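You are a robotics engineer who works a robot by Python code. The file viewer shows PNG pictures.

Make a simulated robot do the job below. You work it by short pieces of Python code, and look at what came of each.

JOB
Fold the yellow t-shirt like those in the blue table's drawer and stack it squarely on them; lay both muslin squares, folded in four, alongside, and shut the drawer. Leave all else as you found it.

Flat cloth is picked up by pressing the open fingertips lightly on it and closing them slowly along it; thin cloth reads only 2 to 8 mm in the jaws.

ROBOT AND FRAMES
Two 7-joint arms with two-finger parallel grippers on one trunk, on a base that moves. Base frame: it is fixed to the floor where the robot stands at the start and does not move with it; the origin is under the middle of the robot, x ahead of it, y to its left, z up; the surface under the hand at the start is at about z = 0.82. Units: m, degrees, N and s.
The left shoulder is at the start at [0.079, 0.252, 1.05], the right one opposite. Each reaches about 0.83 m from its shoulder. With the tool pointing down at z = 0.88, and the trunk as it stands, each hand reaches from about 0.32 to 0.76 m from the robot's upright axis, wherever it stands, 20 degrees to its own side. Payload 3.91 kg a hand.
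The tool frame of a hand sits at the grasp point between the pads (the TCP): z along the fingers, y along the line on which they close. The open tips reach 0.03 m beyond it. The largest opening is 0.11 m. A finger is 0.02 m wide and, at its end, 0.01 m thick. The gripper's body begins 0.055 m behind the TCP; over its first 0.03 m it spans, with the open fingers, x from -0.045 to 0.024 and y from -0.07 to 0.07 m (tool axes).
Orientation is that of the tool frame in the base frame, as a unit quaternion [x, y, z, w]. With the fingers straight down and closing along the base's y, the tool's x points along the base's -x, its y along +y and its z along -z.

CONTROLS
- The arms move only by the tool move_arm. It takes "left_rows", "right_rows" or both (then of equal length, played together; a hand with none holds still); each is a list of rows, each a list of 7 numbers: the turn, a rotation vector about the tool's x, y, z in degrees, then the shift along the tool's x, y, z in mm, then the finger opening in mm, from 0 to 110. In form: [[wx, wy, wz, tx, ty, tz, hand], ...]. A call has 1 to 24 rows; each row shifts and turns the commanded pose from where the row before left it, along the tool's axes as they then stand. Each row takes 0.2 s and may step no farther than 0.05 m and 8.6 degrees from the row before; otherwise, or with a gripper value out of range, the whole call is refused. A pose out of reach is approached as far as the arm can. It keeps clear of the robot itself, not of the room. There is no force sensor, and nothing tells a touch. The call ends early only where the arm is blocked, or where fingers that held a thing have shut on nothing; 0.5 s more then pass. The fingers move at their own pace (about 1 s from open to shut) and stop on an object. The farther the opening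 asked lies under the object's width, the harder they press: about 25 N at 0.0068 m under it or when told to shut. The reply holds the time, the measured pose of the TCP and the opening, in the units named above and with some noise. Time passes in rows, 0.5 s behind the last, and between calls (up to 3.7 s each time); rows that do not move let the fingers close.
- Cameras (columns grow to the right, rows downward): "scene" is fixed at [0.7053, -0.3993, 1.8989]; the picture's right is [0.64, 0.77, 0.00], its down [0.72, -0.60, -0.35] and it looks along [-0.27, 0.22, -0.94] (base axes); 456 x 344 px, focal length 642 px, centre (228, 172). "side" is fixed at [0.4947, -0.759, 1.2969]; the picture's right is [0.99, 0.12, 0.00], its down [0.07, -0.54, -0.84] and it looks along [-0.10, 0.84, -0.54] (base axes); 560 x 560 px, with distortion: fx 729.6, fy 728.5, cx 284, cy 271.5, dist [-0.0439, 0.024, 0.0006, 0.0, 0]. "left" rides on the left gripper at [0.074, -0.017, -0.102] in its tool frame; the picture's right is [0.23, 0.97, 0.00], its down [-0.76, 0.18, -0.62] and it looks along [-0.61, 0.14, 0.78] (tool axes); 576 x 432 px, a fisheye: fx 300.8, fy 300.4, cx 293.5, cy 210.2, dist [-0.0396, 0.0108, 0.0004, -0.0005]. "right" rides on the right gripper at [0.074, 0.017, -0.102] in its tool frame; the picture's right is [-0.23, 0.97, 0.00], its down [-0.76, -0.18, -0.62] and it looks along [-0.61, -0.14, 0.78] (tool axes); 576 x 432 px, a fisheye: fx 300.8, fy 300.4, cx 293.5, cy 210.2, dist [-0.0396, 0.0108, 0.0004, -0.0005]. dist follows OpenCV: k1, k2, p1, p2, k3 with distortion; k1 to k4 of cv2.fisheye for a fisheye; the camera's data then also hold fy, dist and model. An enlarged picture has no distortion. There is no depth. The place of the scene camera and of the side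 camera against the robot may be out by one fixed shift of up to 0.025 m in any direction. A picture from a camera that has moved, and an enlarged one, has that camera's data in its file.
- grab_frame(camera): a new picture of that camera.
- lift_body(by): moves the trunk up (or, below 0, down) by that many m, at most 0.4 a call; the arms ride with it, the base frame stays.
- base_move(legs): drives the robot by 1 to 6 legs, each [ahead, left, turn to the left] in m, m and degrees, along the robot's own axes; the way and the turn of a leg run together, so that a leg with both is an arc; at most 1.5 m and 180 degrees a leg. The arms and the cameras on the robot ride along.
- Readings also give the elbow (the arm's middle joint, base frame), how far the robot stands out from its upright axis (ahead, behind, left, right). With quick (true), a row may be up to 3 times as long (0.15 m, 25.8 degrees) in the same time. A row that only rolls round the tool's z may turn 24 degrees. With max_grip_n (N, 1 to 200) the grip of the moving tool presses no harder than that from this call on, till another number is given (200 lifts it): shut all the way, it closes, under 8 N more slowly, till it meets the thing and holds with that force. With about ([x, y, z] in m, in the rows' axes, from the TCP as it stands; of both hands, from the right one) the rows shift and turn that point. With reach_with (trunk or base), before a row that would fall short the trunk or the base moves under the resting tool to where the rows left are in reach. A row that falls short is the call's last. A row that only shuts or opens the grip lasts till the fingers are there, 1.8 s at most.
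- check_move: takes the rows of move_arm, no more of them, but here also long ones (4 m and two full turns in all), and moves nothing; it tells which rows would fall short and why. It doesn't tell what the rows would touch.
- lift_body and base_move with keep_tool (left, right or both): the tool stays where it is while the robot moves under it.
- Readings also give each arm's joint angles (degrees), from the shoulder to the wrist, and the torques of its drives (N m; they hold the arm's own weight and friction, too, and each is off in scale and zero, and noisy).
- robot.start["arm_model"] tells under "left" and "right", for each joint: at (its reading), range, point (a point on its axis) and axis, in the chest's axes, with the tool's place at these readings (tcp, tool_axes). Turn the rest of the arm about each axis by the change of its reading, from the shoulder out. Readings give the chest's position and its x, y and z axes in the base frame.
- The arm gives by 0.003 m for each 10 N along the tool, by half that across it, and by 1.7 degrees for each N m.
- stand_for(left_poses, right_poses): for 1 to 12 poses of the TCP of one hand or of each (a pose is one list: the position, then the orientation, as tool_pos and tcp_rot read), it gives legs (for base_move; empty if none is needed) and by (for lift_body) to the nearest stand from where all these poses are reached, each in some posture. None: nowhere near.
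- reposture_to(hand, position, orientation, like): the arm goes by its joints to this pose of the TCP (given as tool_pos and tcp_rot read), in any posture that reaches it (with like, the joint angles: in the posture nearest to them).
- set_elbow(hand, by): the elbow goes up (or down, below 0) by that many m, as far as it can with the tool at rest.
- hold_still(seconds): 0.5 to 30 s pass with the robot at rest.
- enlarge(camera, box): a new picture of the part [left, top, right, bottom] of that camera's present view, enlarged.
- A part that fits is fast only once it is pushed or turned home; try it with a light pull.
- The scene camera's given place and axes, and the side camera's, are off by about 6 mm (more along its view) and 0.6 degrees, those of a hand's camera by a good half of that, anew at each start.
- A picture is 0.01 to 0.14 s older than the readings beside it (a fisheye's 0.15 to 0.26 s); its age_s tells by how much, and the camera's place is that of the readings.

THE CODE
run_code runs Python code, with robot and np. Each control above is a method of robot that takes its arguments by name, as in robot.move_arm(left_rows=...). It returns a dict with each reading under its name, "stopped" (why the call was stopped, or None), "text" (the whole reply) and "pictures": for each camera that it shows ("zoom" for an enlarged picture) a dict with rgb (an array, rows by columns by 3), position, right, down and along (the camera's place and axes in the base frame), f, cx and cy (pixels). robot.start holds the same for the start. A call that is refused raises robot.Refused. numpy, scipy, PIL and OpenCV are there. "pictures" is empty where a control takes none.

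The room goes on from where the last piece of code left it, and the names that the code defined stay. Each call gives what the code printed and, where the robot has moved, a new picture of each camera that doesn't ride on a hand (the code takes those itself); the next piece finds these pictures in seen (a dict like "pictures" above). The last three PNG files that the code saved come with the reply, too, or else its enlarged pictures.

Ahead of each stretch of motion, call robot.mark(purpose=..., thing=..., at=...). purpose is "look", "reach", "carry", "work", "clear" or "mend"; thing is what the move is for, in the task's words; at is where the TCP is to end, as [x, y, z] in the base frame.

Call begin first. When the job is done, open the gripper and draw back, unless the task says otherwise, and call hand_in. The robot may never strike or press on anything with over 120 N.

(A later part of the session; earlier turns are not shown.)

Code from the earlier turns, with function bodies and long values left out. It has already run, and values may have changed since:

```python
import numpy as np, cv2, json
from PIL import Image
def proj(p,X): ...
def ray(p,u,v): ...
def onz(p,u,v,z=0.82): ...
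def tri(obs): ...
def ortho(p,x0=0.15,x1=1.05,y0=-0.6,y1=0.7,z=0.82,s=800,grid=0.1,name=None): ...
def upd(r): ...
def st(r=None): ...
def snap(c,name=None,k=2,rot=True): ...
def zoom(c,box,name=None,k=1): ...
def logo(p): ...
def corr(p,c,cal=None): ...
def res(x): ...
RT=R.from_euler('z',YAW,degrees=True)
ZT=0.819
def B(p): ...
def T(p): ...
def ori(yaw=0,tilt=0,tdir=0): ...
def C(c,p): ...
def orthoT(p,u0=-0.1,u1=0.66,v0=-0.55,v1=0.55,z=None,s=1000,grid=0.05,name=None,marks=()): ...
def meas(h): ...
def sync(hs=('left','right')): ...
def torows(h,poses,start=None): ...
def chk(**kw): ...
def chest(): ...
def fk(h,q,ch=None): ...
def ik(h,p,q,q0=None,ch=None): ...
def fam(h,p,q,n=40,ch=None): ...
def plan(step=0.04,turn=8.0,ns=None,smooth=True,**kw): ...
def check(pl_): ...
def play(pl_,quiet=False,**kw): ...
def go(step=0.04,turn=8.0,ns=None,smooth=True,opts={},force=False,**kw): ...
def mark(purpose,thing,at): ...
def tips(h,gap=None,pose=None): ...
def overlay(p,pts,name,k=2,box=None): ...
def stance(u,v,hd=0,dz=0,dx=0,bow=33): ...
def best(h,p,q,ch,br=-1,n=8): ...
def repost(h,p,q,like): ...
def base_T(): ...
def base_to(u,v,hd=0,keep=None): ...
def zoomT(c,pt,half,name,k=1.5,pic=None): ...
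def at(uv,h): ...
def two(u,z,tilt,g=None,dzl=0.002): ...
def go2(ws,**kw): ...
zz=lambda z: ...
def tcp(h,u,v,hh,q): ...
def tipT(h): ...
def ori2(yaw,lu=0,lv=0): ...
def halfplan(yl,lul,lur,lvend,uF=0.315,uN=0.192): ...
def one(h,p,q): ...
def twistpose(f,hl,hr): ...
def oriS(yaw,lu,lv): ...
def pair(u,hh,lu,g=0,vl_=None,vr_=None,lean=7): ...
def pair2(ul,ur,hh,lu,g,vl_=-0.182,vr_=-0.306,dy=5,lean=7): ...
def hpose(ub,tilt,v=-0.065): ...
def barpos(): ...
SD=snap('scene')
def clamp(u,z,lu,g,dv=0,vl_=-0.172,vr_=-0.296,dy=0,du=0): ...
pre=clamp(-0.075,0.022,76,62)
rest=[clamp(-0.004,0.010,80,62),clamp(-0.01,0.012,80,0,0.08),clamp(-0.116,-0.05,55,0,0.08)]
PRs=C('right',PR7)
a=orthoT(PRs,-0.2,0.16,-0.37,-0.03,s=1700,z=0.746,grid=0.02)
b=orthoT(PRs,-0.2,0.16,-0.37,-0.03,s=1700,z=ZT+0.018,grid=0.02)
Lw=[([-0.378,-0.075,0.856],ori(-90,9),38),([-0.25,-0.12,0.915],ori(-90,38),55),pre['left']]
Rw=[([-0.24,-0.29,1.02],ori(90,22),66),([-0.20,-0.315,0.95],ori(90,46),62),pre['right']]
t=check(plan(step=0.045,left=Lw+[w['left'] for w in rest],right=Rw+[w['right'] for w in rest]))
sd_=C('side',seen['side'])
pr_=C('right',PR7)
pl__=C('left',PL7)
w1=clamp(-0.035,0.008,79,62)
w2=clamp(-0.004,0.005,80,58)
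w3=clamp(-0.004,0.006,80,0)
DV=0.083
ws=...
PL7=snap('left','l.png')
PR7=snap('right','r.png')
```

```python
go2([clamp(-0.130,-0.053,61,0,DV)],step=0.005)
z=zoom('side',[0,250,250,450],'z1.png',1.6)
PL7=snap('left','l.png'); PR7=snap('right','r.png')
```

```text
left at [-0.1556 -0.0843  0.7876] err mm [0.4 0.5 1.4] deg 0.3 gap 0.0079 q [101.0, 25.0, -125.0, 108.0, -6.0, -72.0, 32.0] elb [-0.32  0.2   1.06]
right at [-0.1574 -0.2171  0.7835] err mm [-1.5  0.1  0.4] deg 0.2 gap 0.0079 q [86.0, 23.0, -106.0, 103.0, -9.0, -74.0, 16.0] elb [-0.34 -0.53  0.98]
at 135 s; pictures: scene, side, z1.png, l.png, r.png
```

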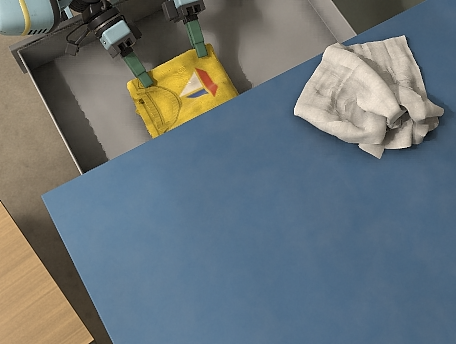

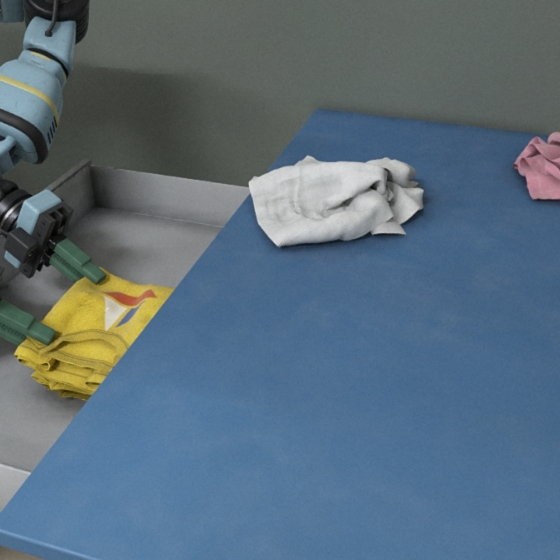

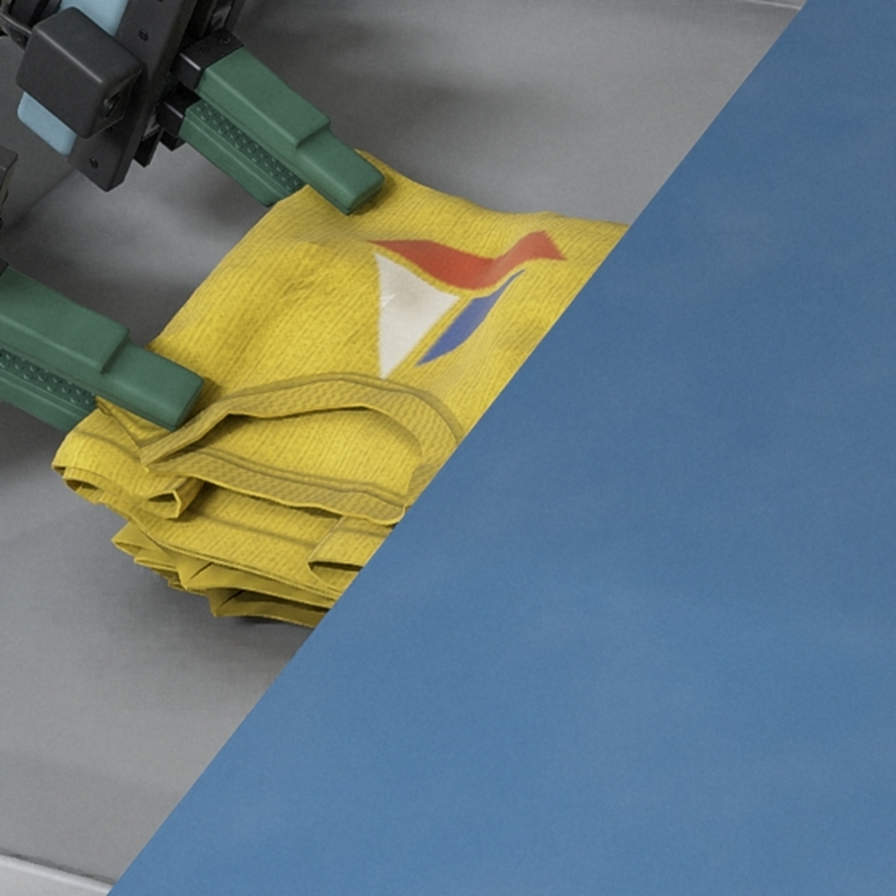

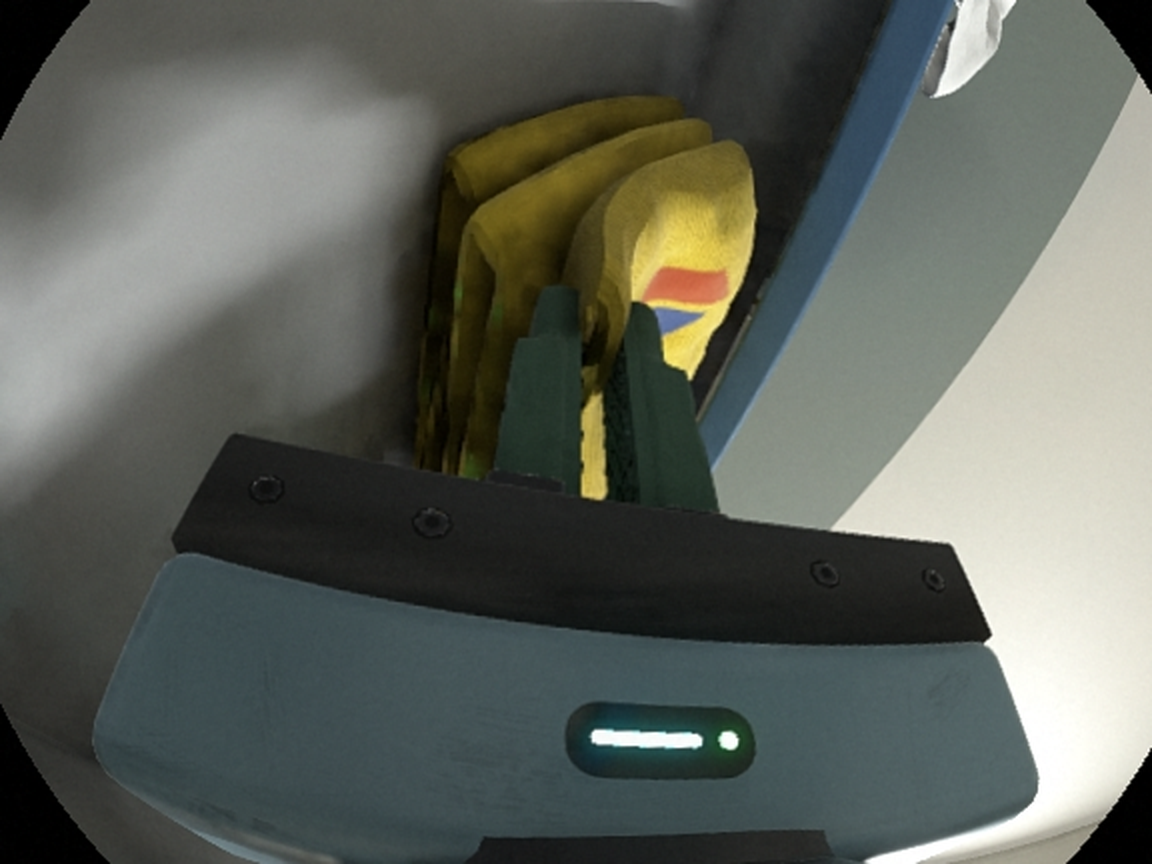

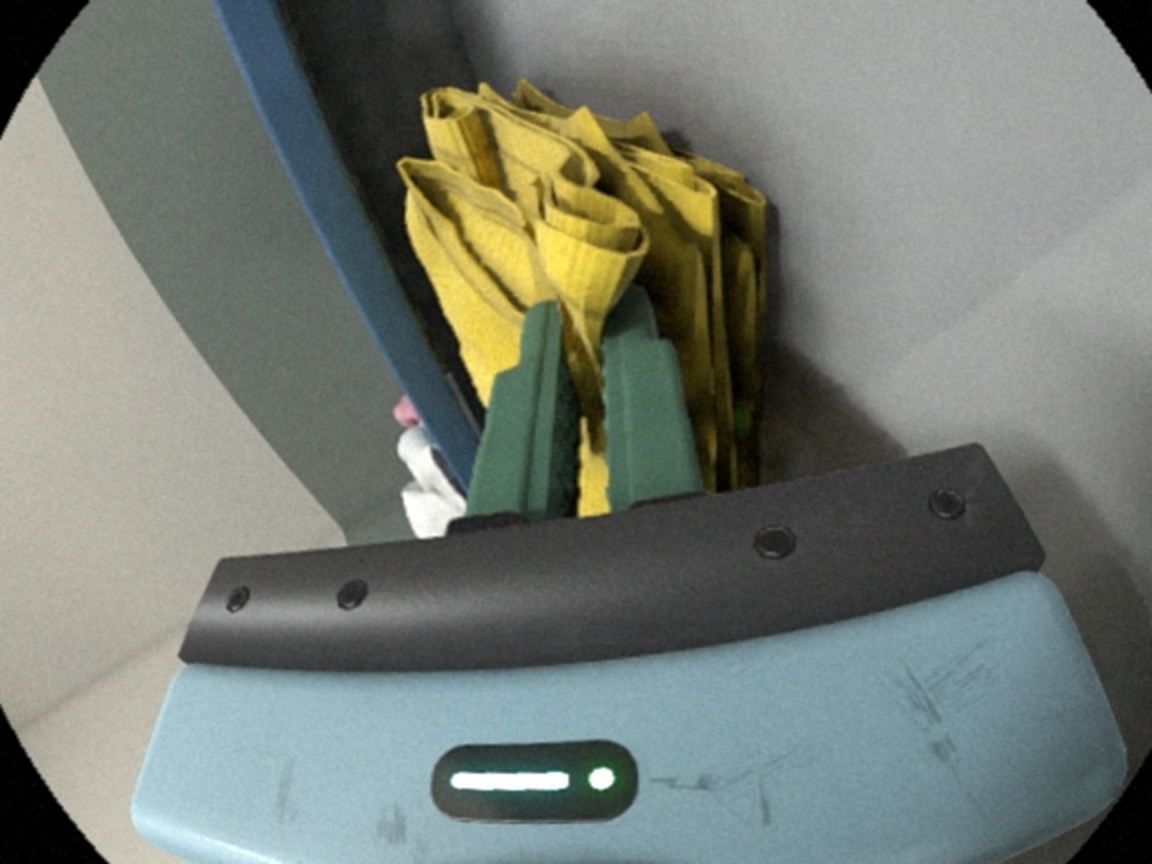

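```python
PLa,PRa=PL7,PR7
go2([clamp(-0.113,-0.056,62,0,DV+0.001)],step=0.004)
z=zoom('side',[0,250,250,450],'z1.png',1.6)
PL7=snap('left','l.png'); PR7=snap('right','r.png')
```

```text
left at [-0.1384 -0.0827  0.7847] err mm [0.8 1.1 2. ] deg 0.5 gap 0.0079 q [101.0, 25.0, -124.0, 105.0, -7.0, -69.0, 32.0] elb [-0.32  0.19  1.06]
right at [-0.1405 -0.2162  0.7804] err mm [-1.3 -0.   0.8] deg 0.4 gap 0.0079 q [86.0, 22.0, -105.0, 100.0, -10.0, -71.0, 16.0] elb [-0.34 -0.53  0.98]
at 137 s; pictures: scene, side, z1.png, l.png, r.png
```

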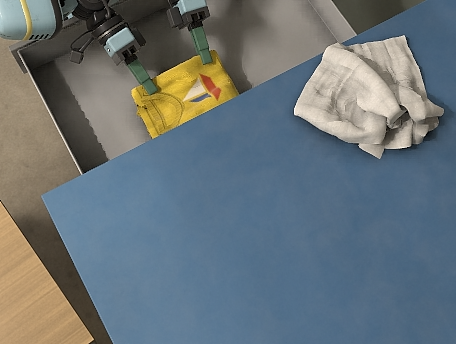

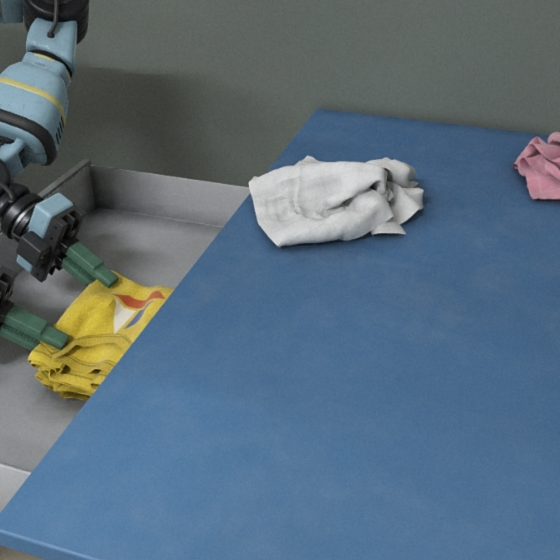

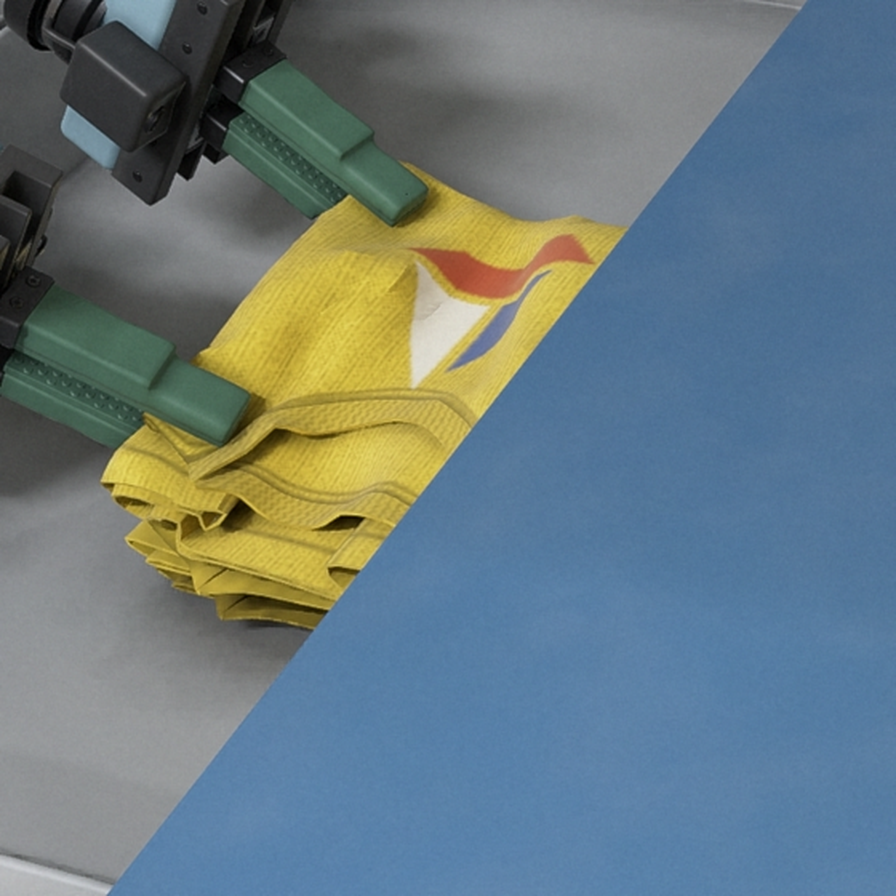

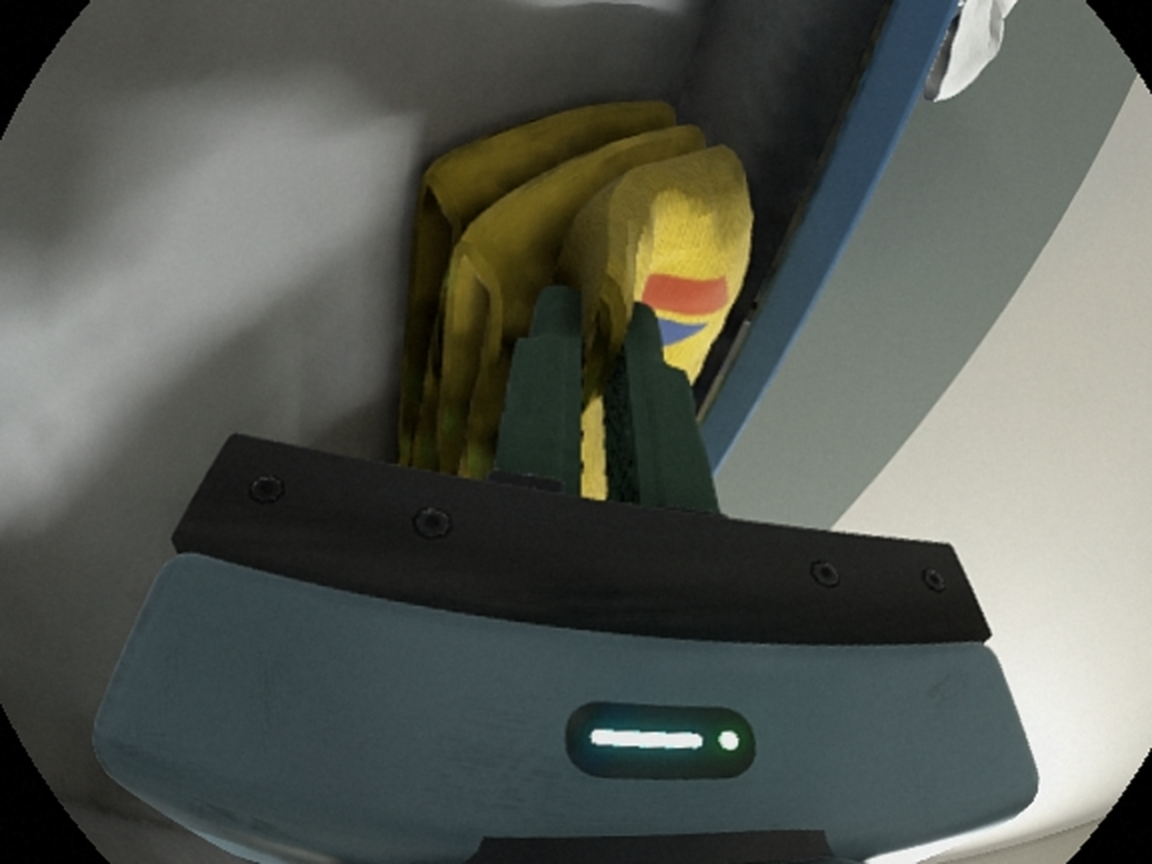

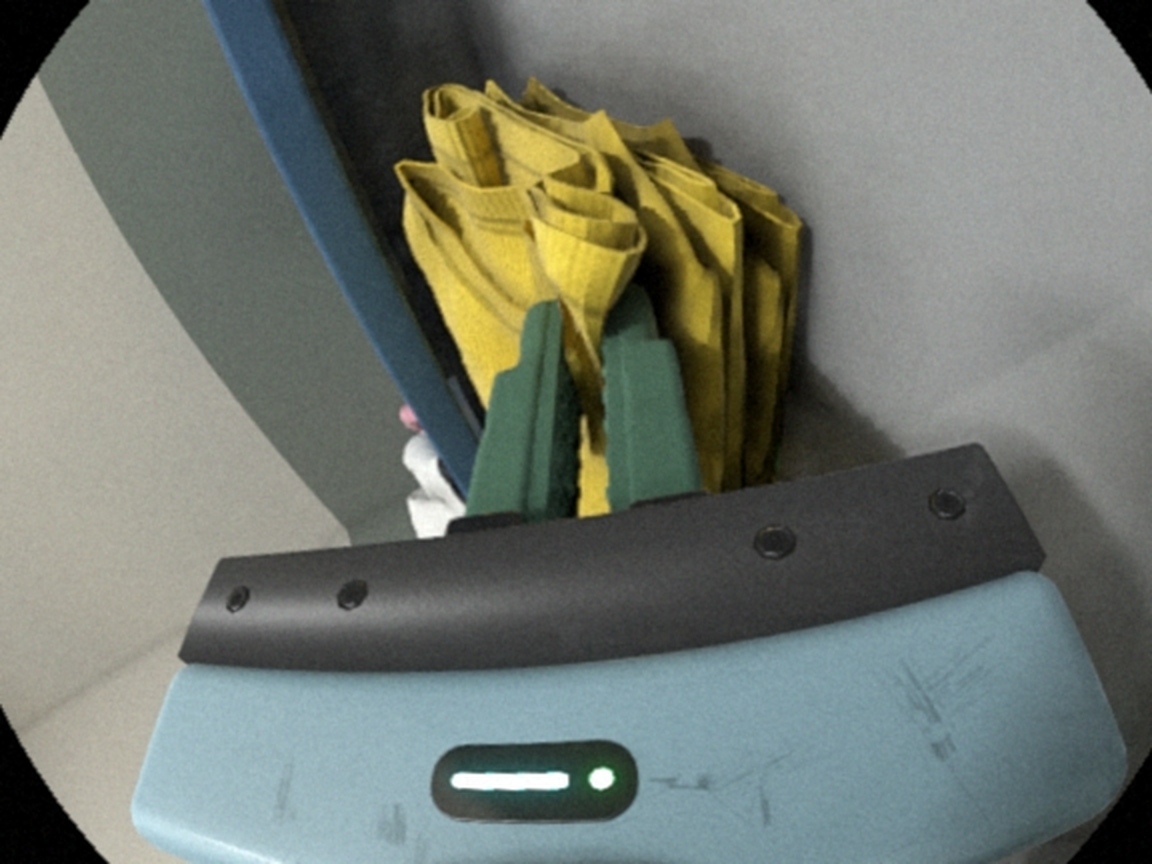

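```python
mark('clear','yellow t-shirt',clamp(-0.17,0.08,35,30,DV)['left'][0])
go2([clamp(-0.114,-0.049,62,24,DV+0.001),clamp(-0.150,-0.040,60,26,DV+0.001),clamp(-0.175,0.0,52,28,DV+0.001),clamp(-0.15,0.085,30,30,DV,-0.15,-0.34)],step=[0.01,0.012,0.025,0.04],ns=[2,0,0,0])
z=zoom('side',[0,250,250,450],'z1.png',1.6)
PL7=snap('left','l.png'); PR7=snap('right')
a=orthoT(C('right',PR7),-0.2,0.08,-0.32,0.0,s=1700,z=0.765,grid=0.02); b=orthoT(C('scene',snap('scene')),-0.2,0.08,-0.32,0.0,s=1700,z=0.765,grid=0.02)
Image.fromarray(np.hstack([a,b])).save('o1.png')
```

```text
left at [-0.1638 -0.0625  0.9377] err mm [1.  0.3 2.2] deg 0.2 gap 0.0302 q [128.0, 35.0, -114.0, 118.0, 59.0, -61.0, 1.0] elb [-0.34  0.24  1.2 ]
right at [-0.1661 -0.2612  0.9324] err mm [-1.2 -0.1 -0. ] deg 0.5 gap 0.031 q [104.0, 34.0, -87.0, 116.0, 52.0, -80.0, -8.0] elb [-0.33 -0.59  1.09]
at 140 s; pictures: scene, side, z1.png, l.png, o1.png
```

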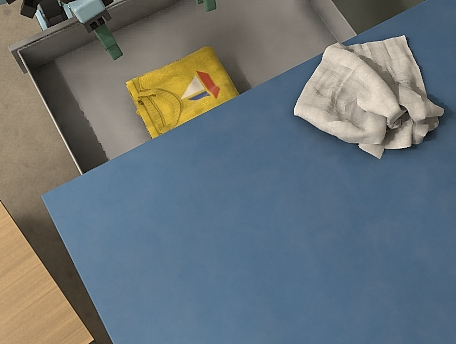

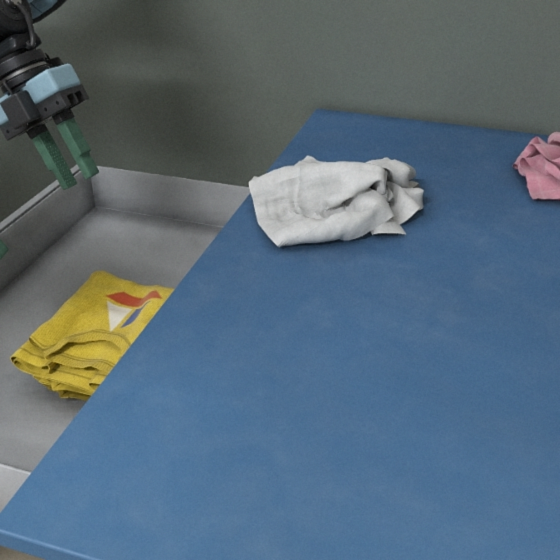

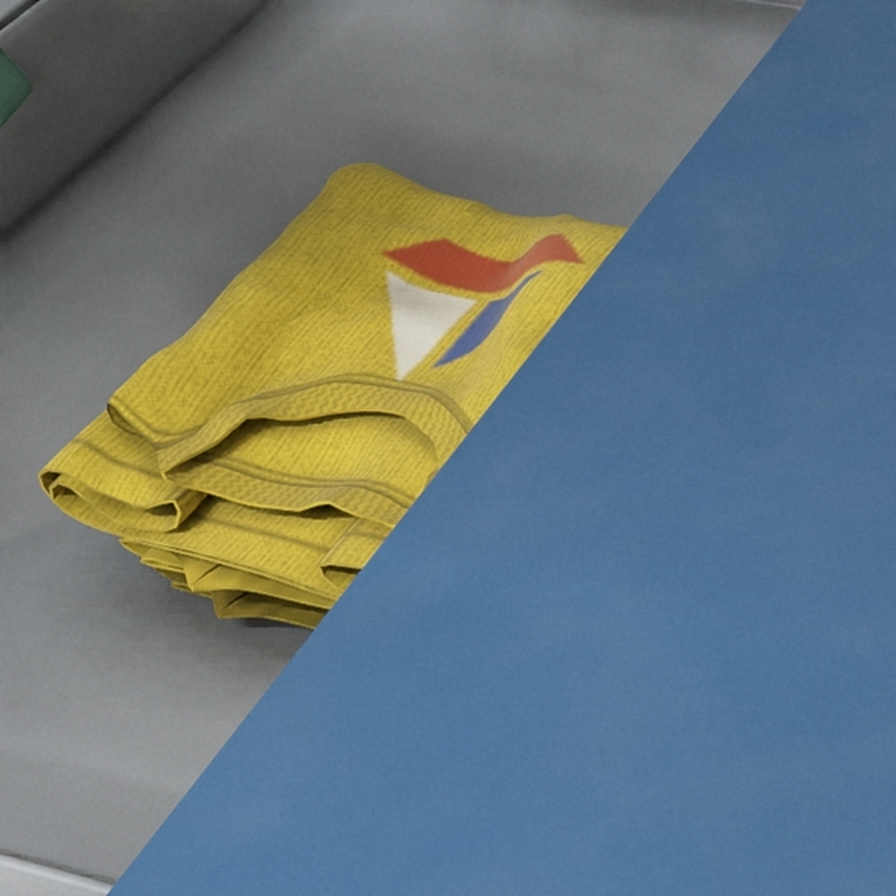

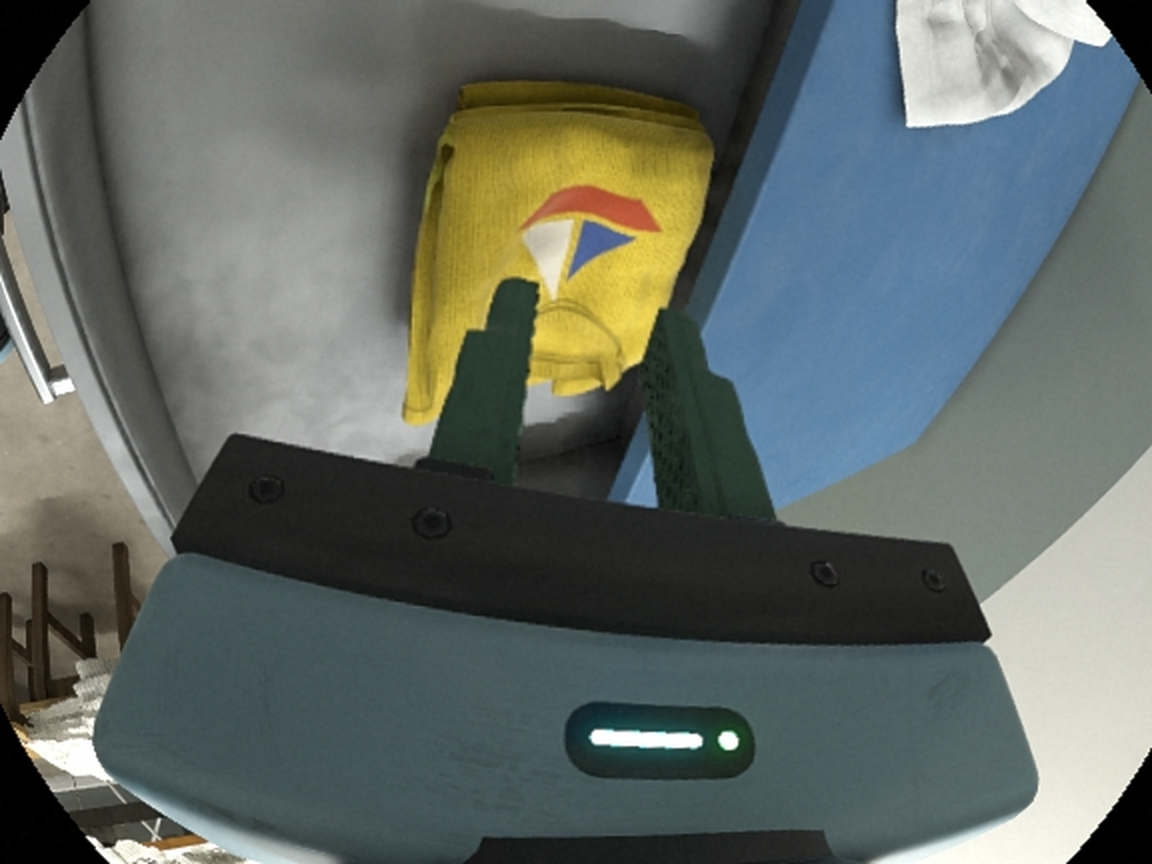

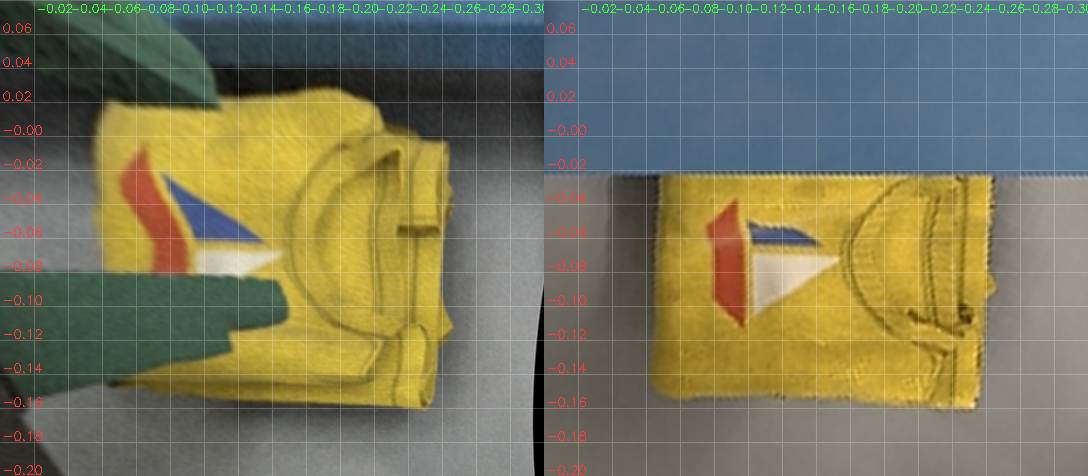

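```python
ZL=zoom('left',[185,25,375,225],'z1.png',1.7)
u,v=proj(C('right',PR7),B([-0.06,-0.18,0.765])); print(u,v)
ZR=zoom('right',[max(0,u-140),max(0,v-150),u+140,v+130],'z2.png',1.7)
ZS=zoom('scene',[110,35,255,145],'z3.png',2.2)
ZD=zoom('side',[0,250,250,450])
```

```text
301.63117370260795 126.47685560785102
at 140 s; pictures: z1.png, z2.png, z3.png
```

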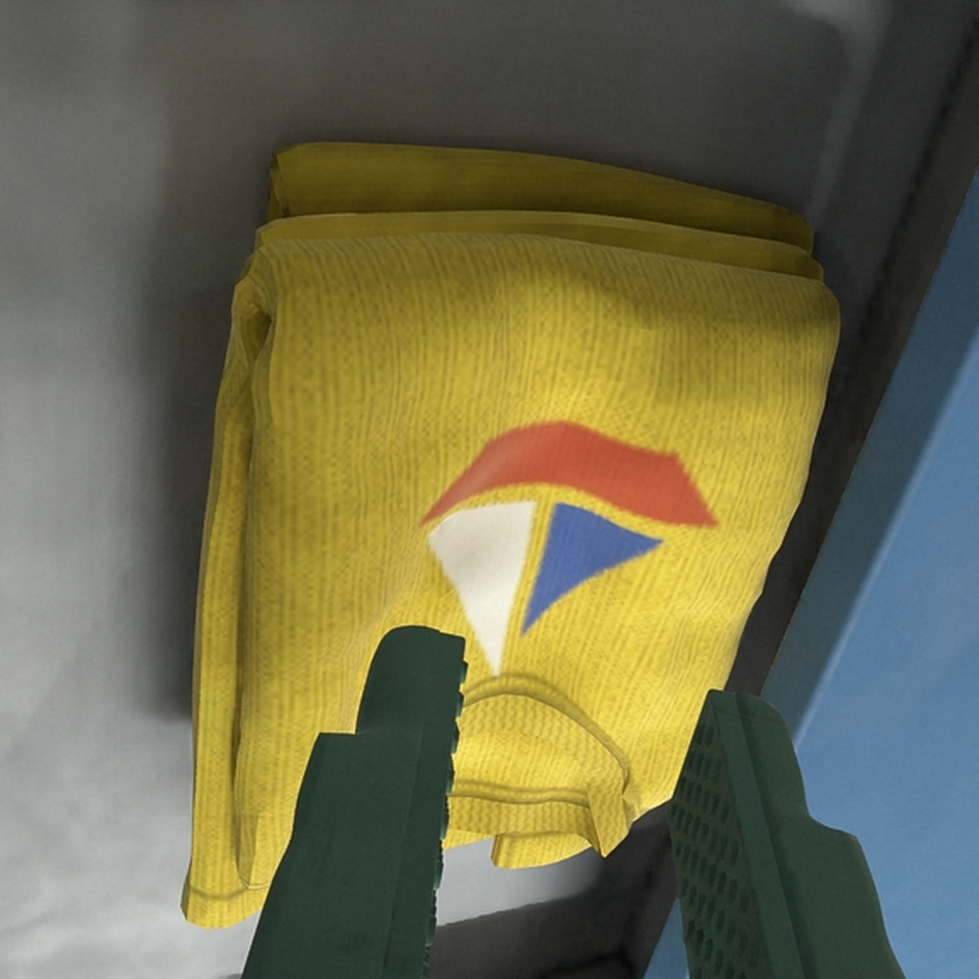

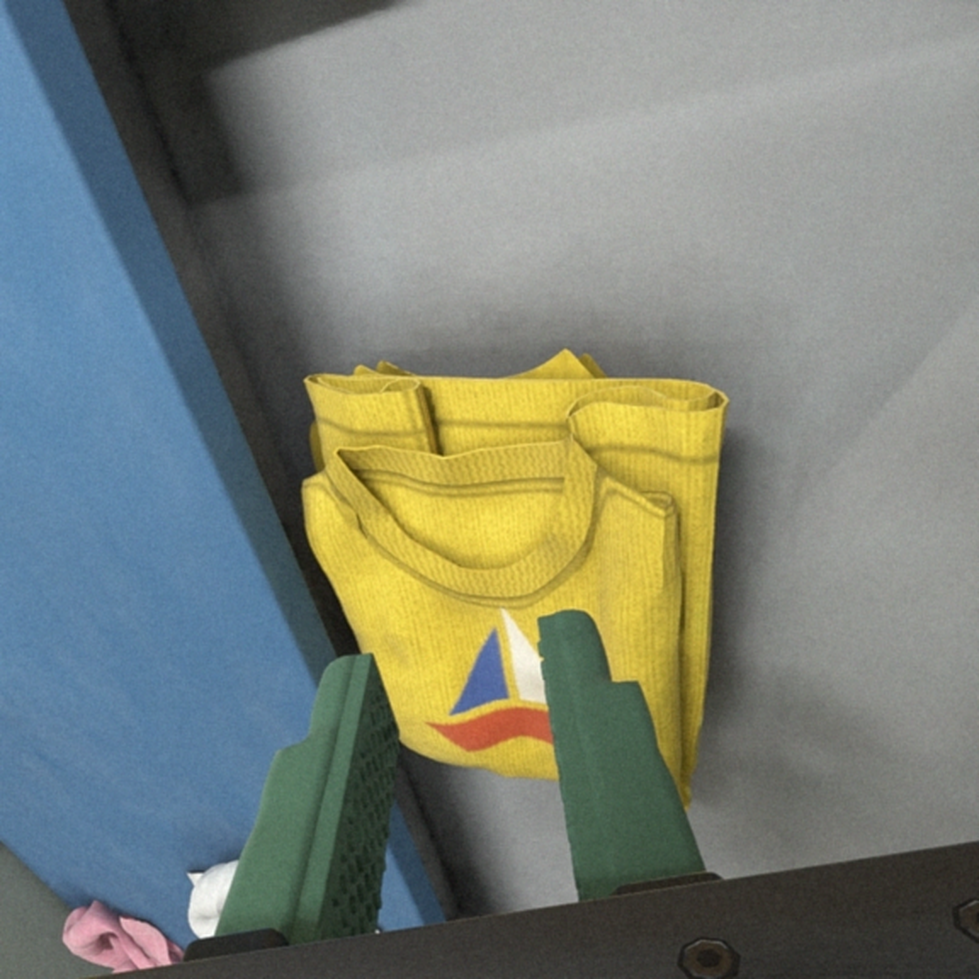

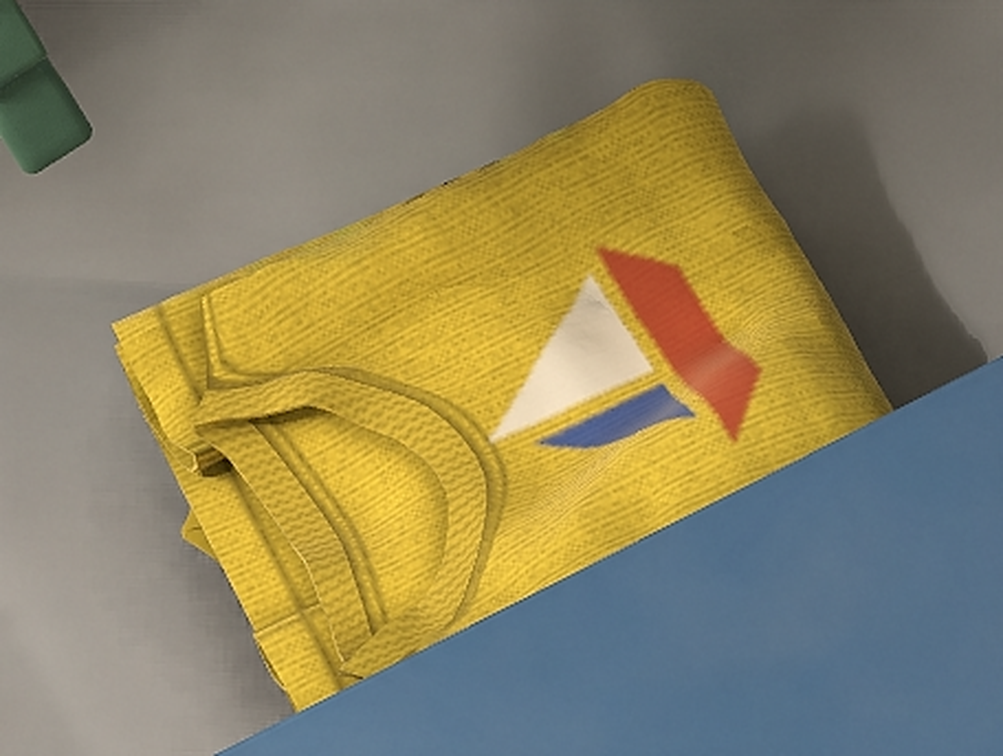

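```python
zl,zr,zs,zd=C('left',ZL),C('right',ZR),C('scene',ZS),C('side',ZD)
def tr(n,l=None,r=None,s=None,d=None):
    o=[(p,x[0]/k,x[1]/k) for p,x,k in((zl,l,1.7),(zr,r,1.7),(zs,s,2.2),(zd,d,1.6)) if x]
    X,e=tri(o); print(n,T(X).round(4),np.round(e,4)); return T(X)
tr('hull far',(718,524),(426,723),(736,442),(585,262))
tr('hull near',(420,524),None,(598,247),(383,253))
tr('sail apex',(498,676),(503,607),(490,443),(400,380))
tr('sail base mid',(535,502),None,(653,370),(476,300))
tr('hem near',(182,915),(727,398),(112,324),(39,475))
tr('shoulder near',(250,885),(672,497),(207,295),(110,403))
tr('collar far',(607,857),(338,447),(343,665))
tr('stack collar near',None,(567,349),(184,537),(187,586))
print('hem far',T(onz(zr,305/1.7,378/1.7,0.765)).round(3),'shoulder far',T(onz(zr,303/1.7,487/1.7,0.785)).round(3),'stack far collar',T(onz(zr,356/1.7,367/1.7,0.742)).round(3))
print('fold near',T(onz(zl,250/1.7,262/1.7,0.768)).round(3),'fold far',T(onz(zl,832/1.7,292/1.7,0.765)).round(3),'stack top near',T(onz(zl,259/1.7,230/1.7,0.738)).round(3),'far',T(onz(zl,822/1.7,265/1.7,0.738)).round(3))
```

```text
hull far [-0.0269 -0.1167  0.789 ] [0.0022 0.0036 0.0023 0.0027]
hull near [-0.1055 -0.1197  0.7771] [0.0028 0.0008 0.0022]
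sail apex [-0.0706 -0.1735  0.7684] [0.0032 0.0034 0.0022 0.0027]
sail base mid [-0.0682 -0.1224  0.766 ] [0.003  0.0006 0.0024]
hem near [-0.1598 -0.2514  0.7646] [0.0043 0.0019 0.0017 0.0024]
shoulder near [-0.1463 -0.2267  0.7795] [0.0051 0.0025 0.001  0.0025]
collar far [-0.0215 -0.2448  0.782 ] [0.0033 0.0023 0.0024]
stack collar near [-0.1023 -0.2618  0.7415] [0.0035 0.0022 0.0028]
hem far [-0.004 -0.263  0.765] shoulder far [-0.002 -0.23   0.785] stack far collar [-0.011 -0.257  0.742]
fold near [-0.142 -0.066  0.768] fold far [ 0.009 -0.067  0.765] stack top near [-0.13  -0.07   0.738] far [ 0.028 -0.07   0.738]
at 140 s; pictures: none, as the robot has not moved
```

```python
q=ori(-2.5,0)
def pu(uface,hh): return (tcp('right',uface-0.010,-0.160,hh,q),q,100)
mark('mend','yellow t-shirt: square it on the stack',pu(-0.133,-0.066)[0])
ql=ori(-90,25)
go(step=[0.04,0.025],right=[pu(-0.178,0.0),pu(-0.172,-0.066)],left=[([-0.17,0.07,0.95],ql,34),([-0.165,0.07,0.90],ql,34)])
go(step=0.006,right=[pu(-0.134,-0.066)])
ZD=zoom('side',[0,250,250,450],'z1.png',1.6)
PL7=snap('left','l.png'); PR7=snap('right','r.png')
```

```text
right at [-0.1835 -0.1598  0.7867] err mm [-1.5  0.2  1. ] deg 0.2 gap 0.0997 q [84.0, 5.0, -75.0, 76.0, 57.0, -92.0, 69.0] elb [-0.33 -0.43  0.98]
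left at [-0.1638  0.0707  0.9016] err mm [1.2 0.7 1.6] deg 0.3 gap 0.0331 q [129.0, 51.0, -121.0, 118.0, 62.0, -59.0, -14.0] elb [-0.39  0.31  1.19]
right at [-0.1459 -0.16    0.7868] err mm [-1.9  0.   1.1] deg 0.3 gap 0.0997 q [86.0, 2.0, -74.0, 65.0, 57.0, -90.0, 62.0] elb [-0.32 -0.41  0.99]
at 146 s; pictures: scene, side, z1.png, l.png, r.png
```

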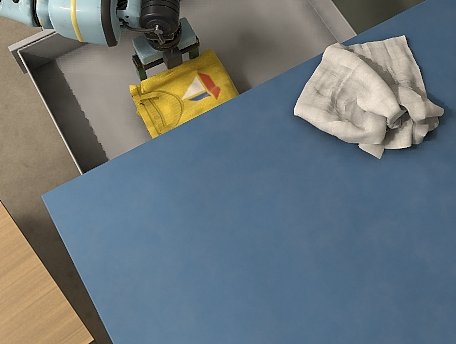

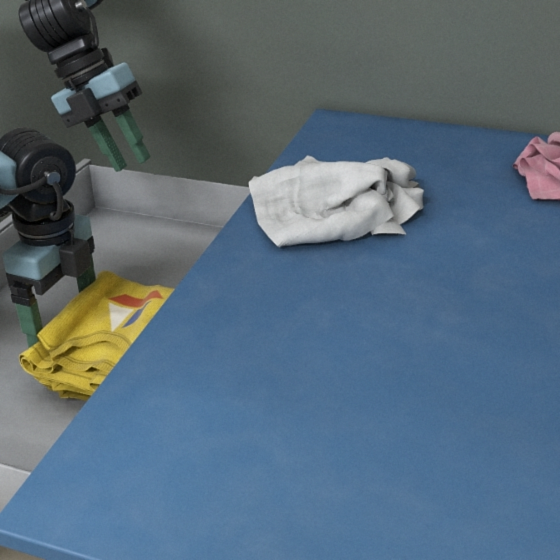

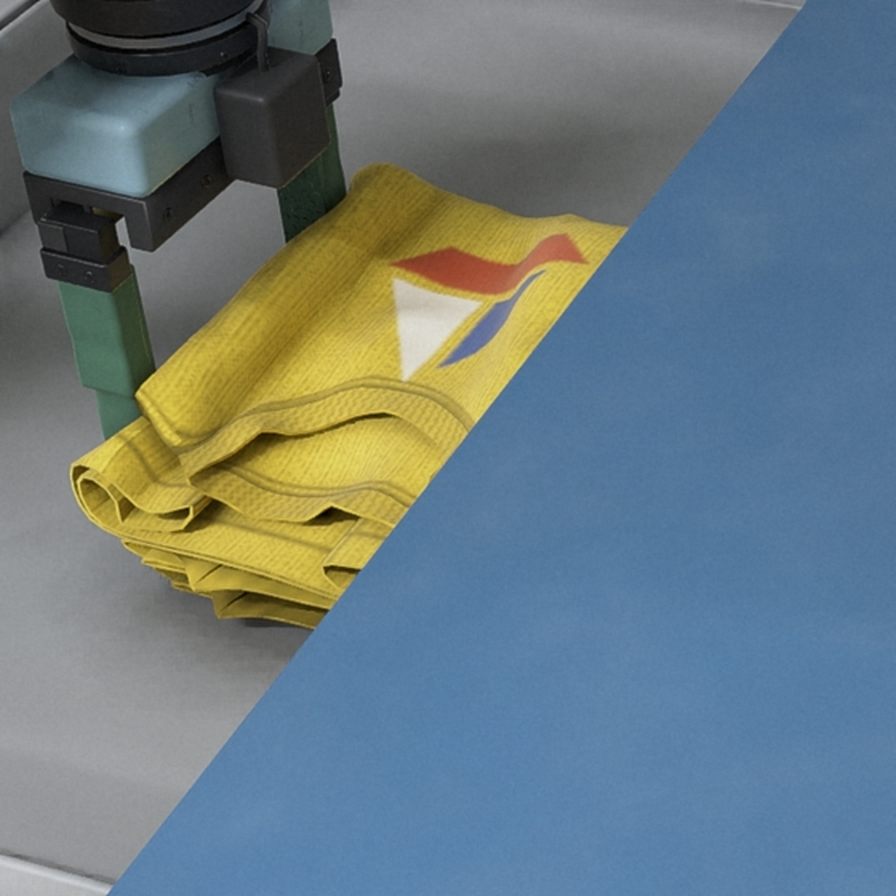

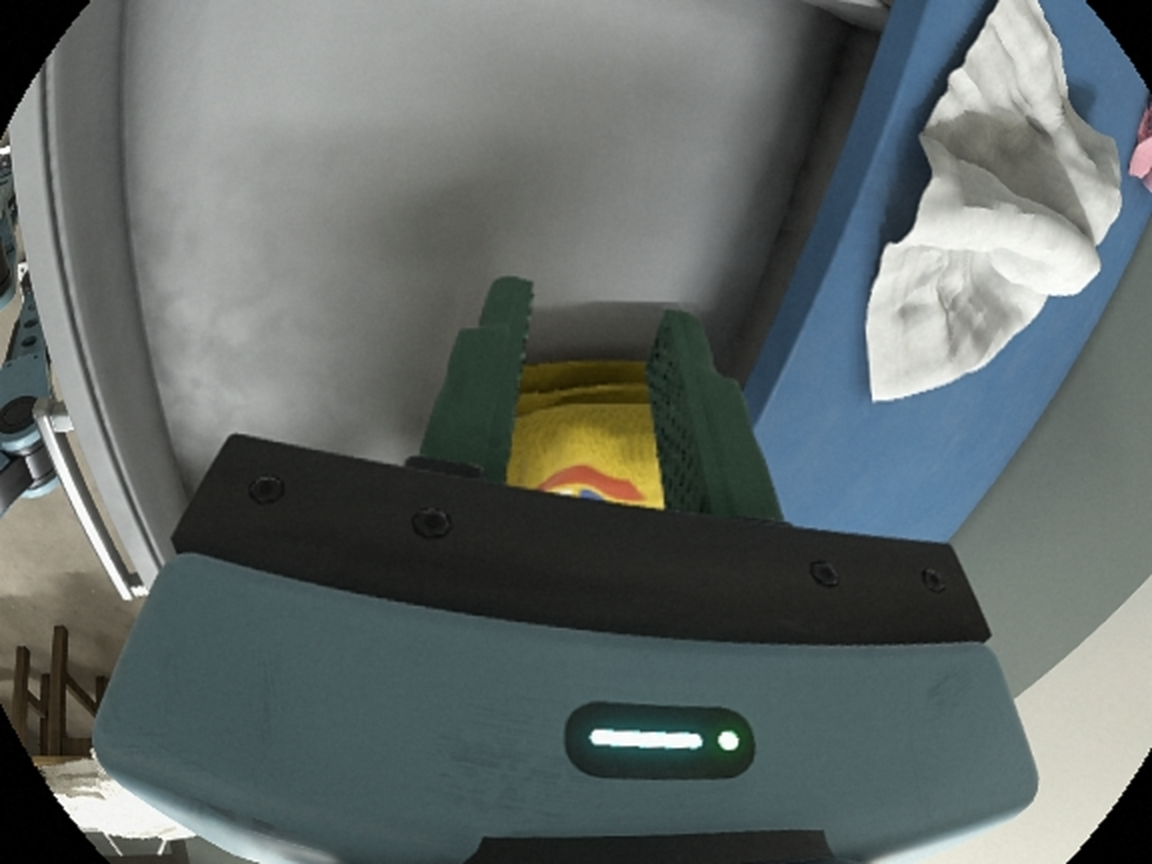

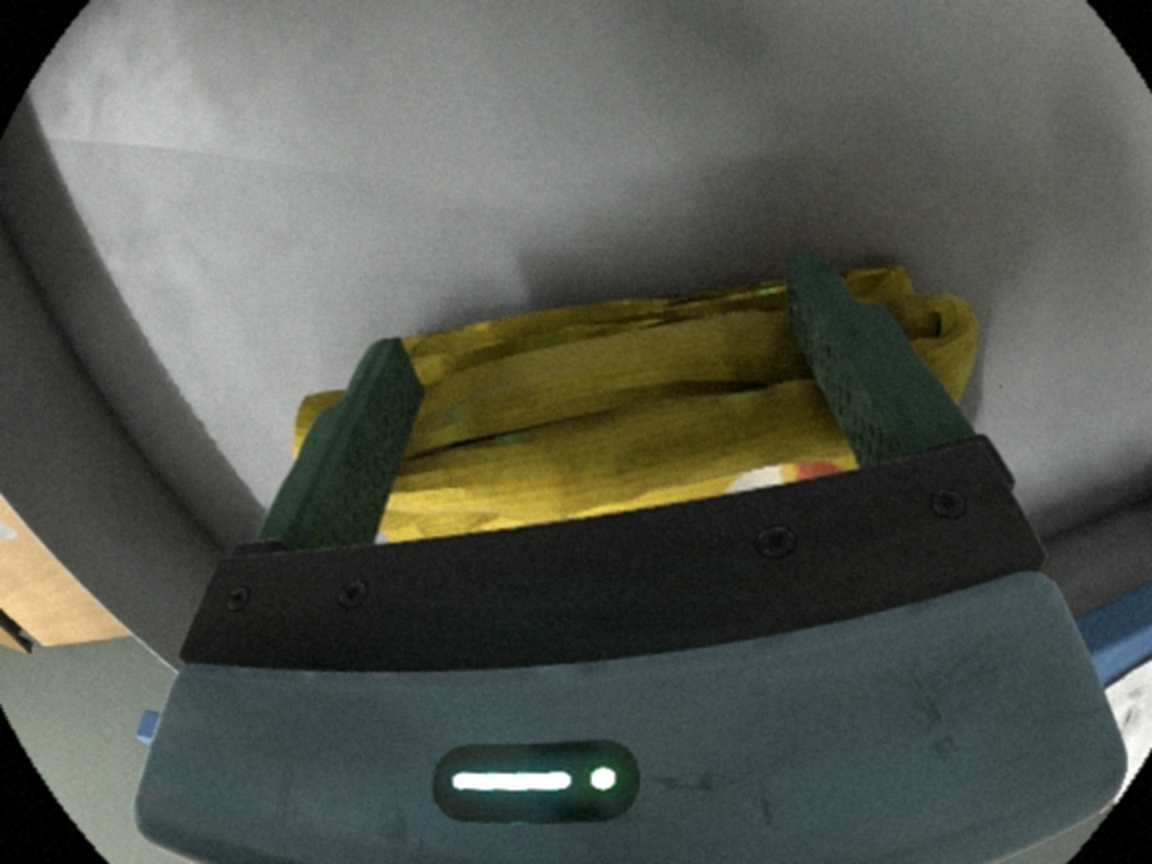

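```python
pre=clamp(-0.185,-0.022,52,46,DV+0.001)
mark('mend','yellow t-shirt: square it on the stack',clamp(-0.125,-0.05,62,46,DV)['left'][0])
go(step=[0.015,0.035,0.035],right=[pu(-0.165,-0.062),(tcp('right',-0.19,-0.20,-0.015,ori(45,20)),ori(45,20),70),pre['right']],
   left=[(None,None,None),([-0.19,0.0,0.87],ori(-90,38),42),pre['left']])
ZD=zoom('side',[0,250,250,450],'z1.png',1.6)
PL7=snap('left','l.png'); PR7=snap('right','r.png')
```

```text
right at [-0.2096 -0.216   0.8191] err mm [-1.1  0.2  1.1] deg 0.4 gap 0.0461 q [98.0, 22.0, -114.0, 117.0, 7.0, -82.0, 22.0] elb [-0.32 -0.53  1.05]
left at [-0.2074 -0.0831  0.8233] err mm [1.1 0.7 2.2] deg 0.3 gap 0.045 q [106.0, 29.0, -122.0, 122.0, 6.0, -76.0, 28.0] elb [-0.33  0.21  1.08]
at 150 s; pictures: scene, side, z1.png, l.png, r.png
```

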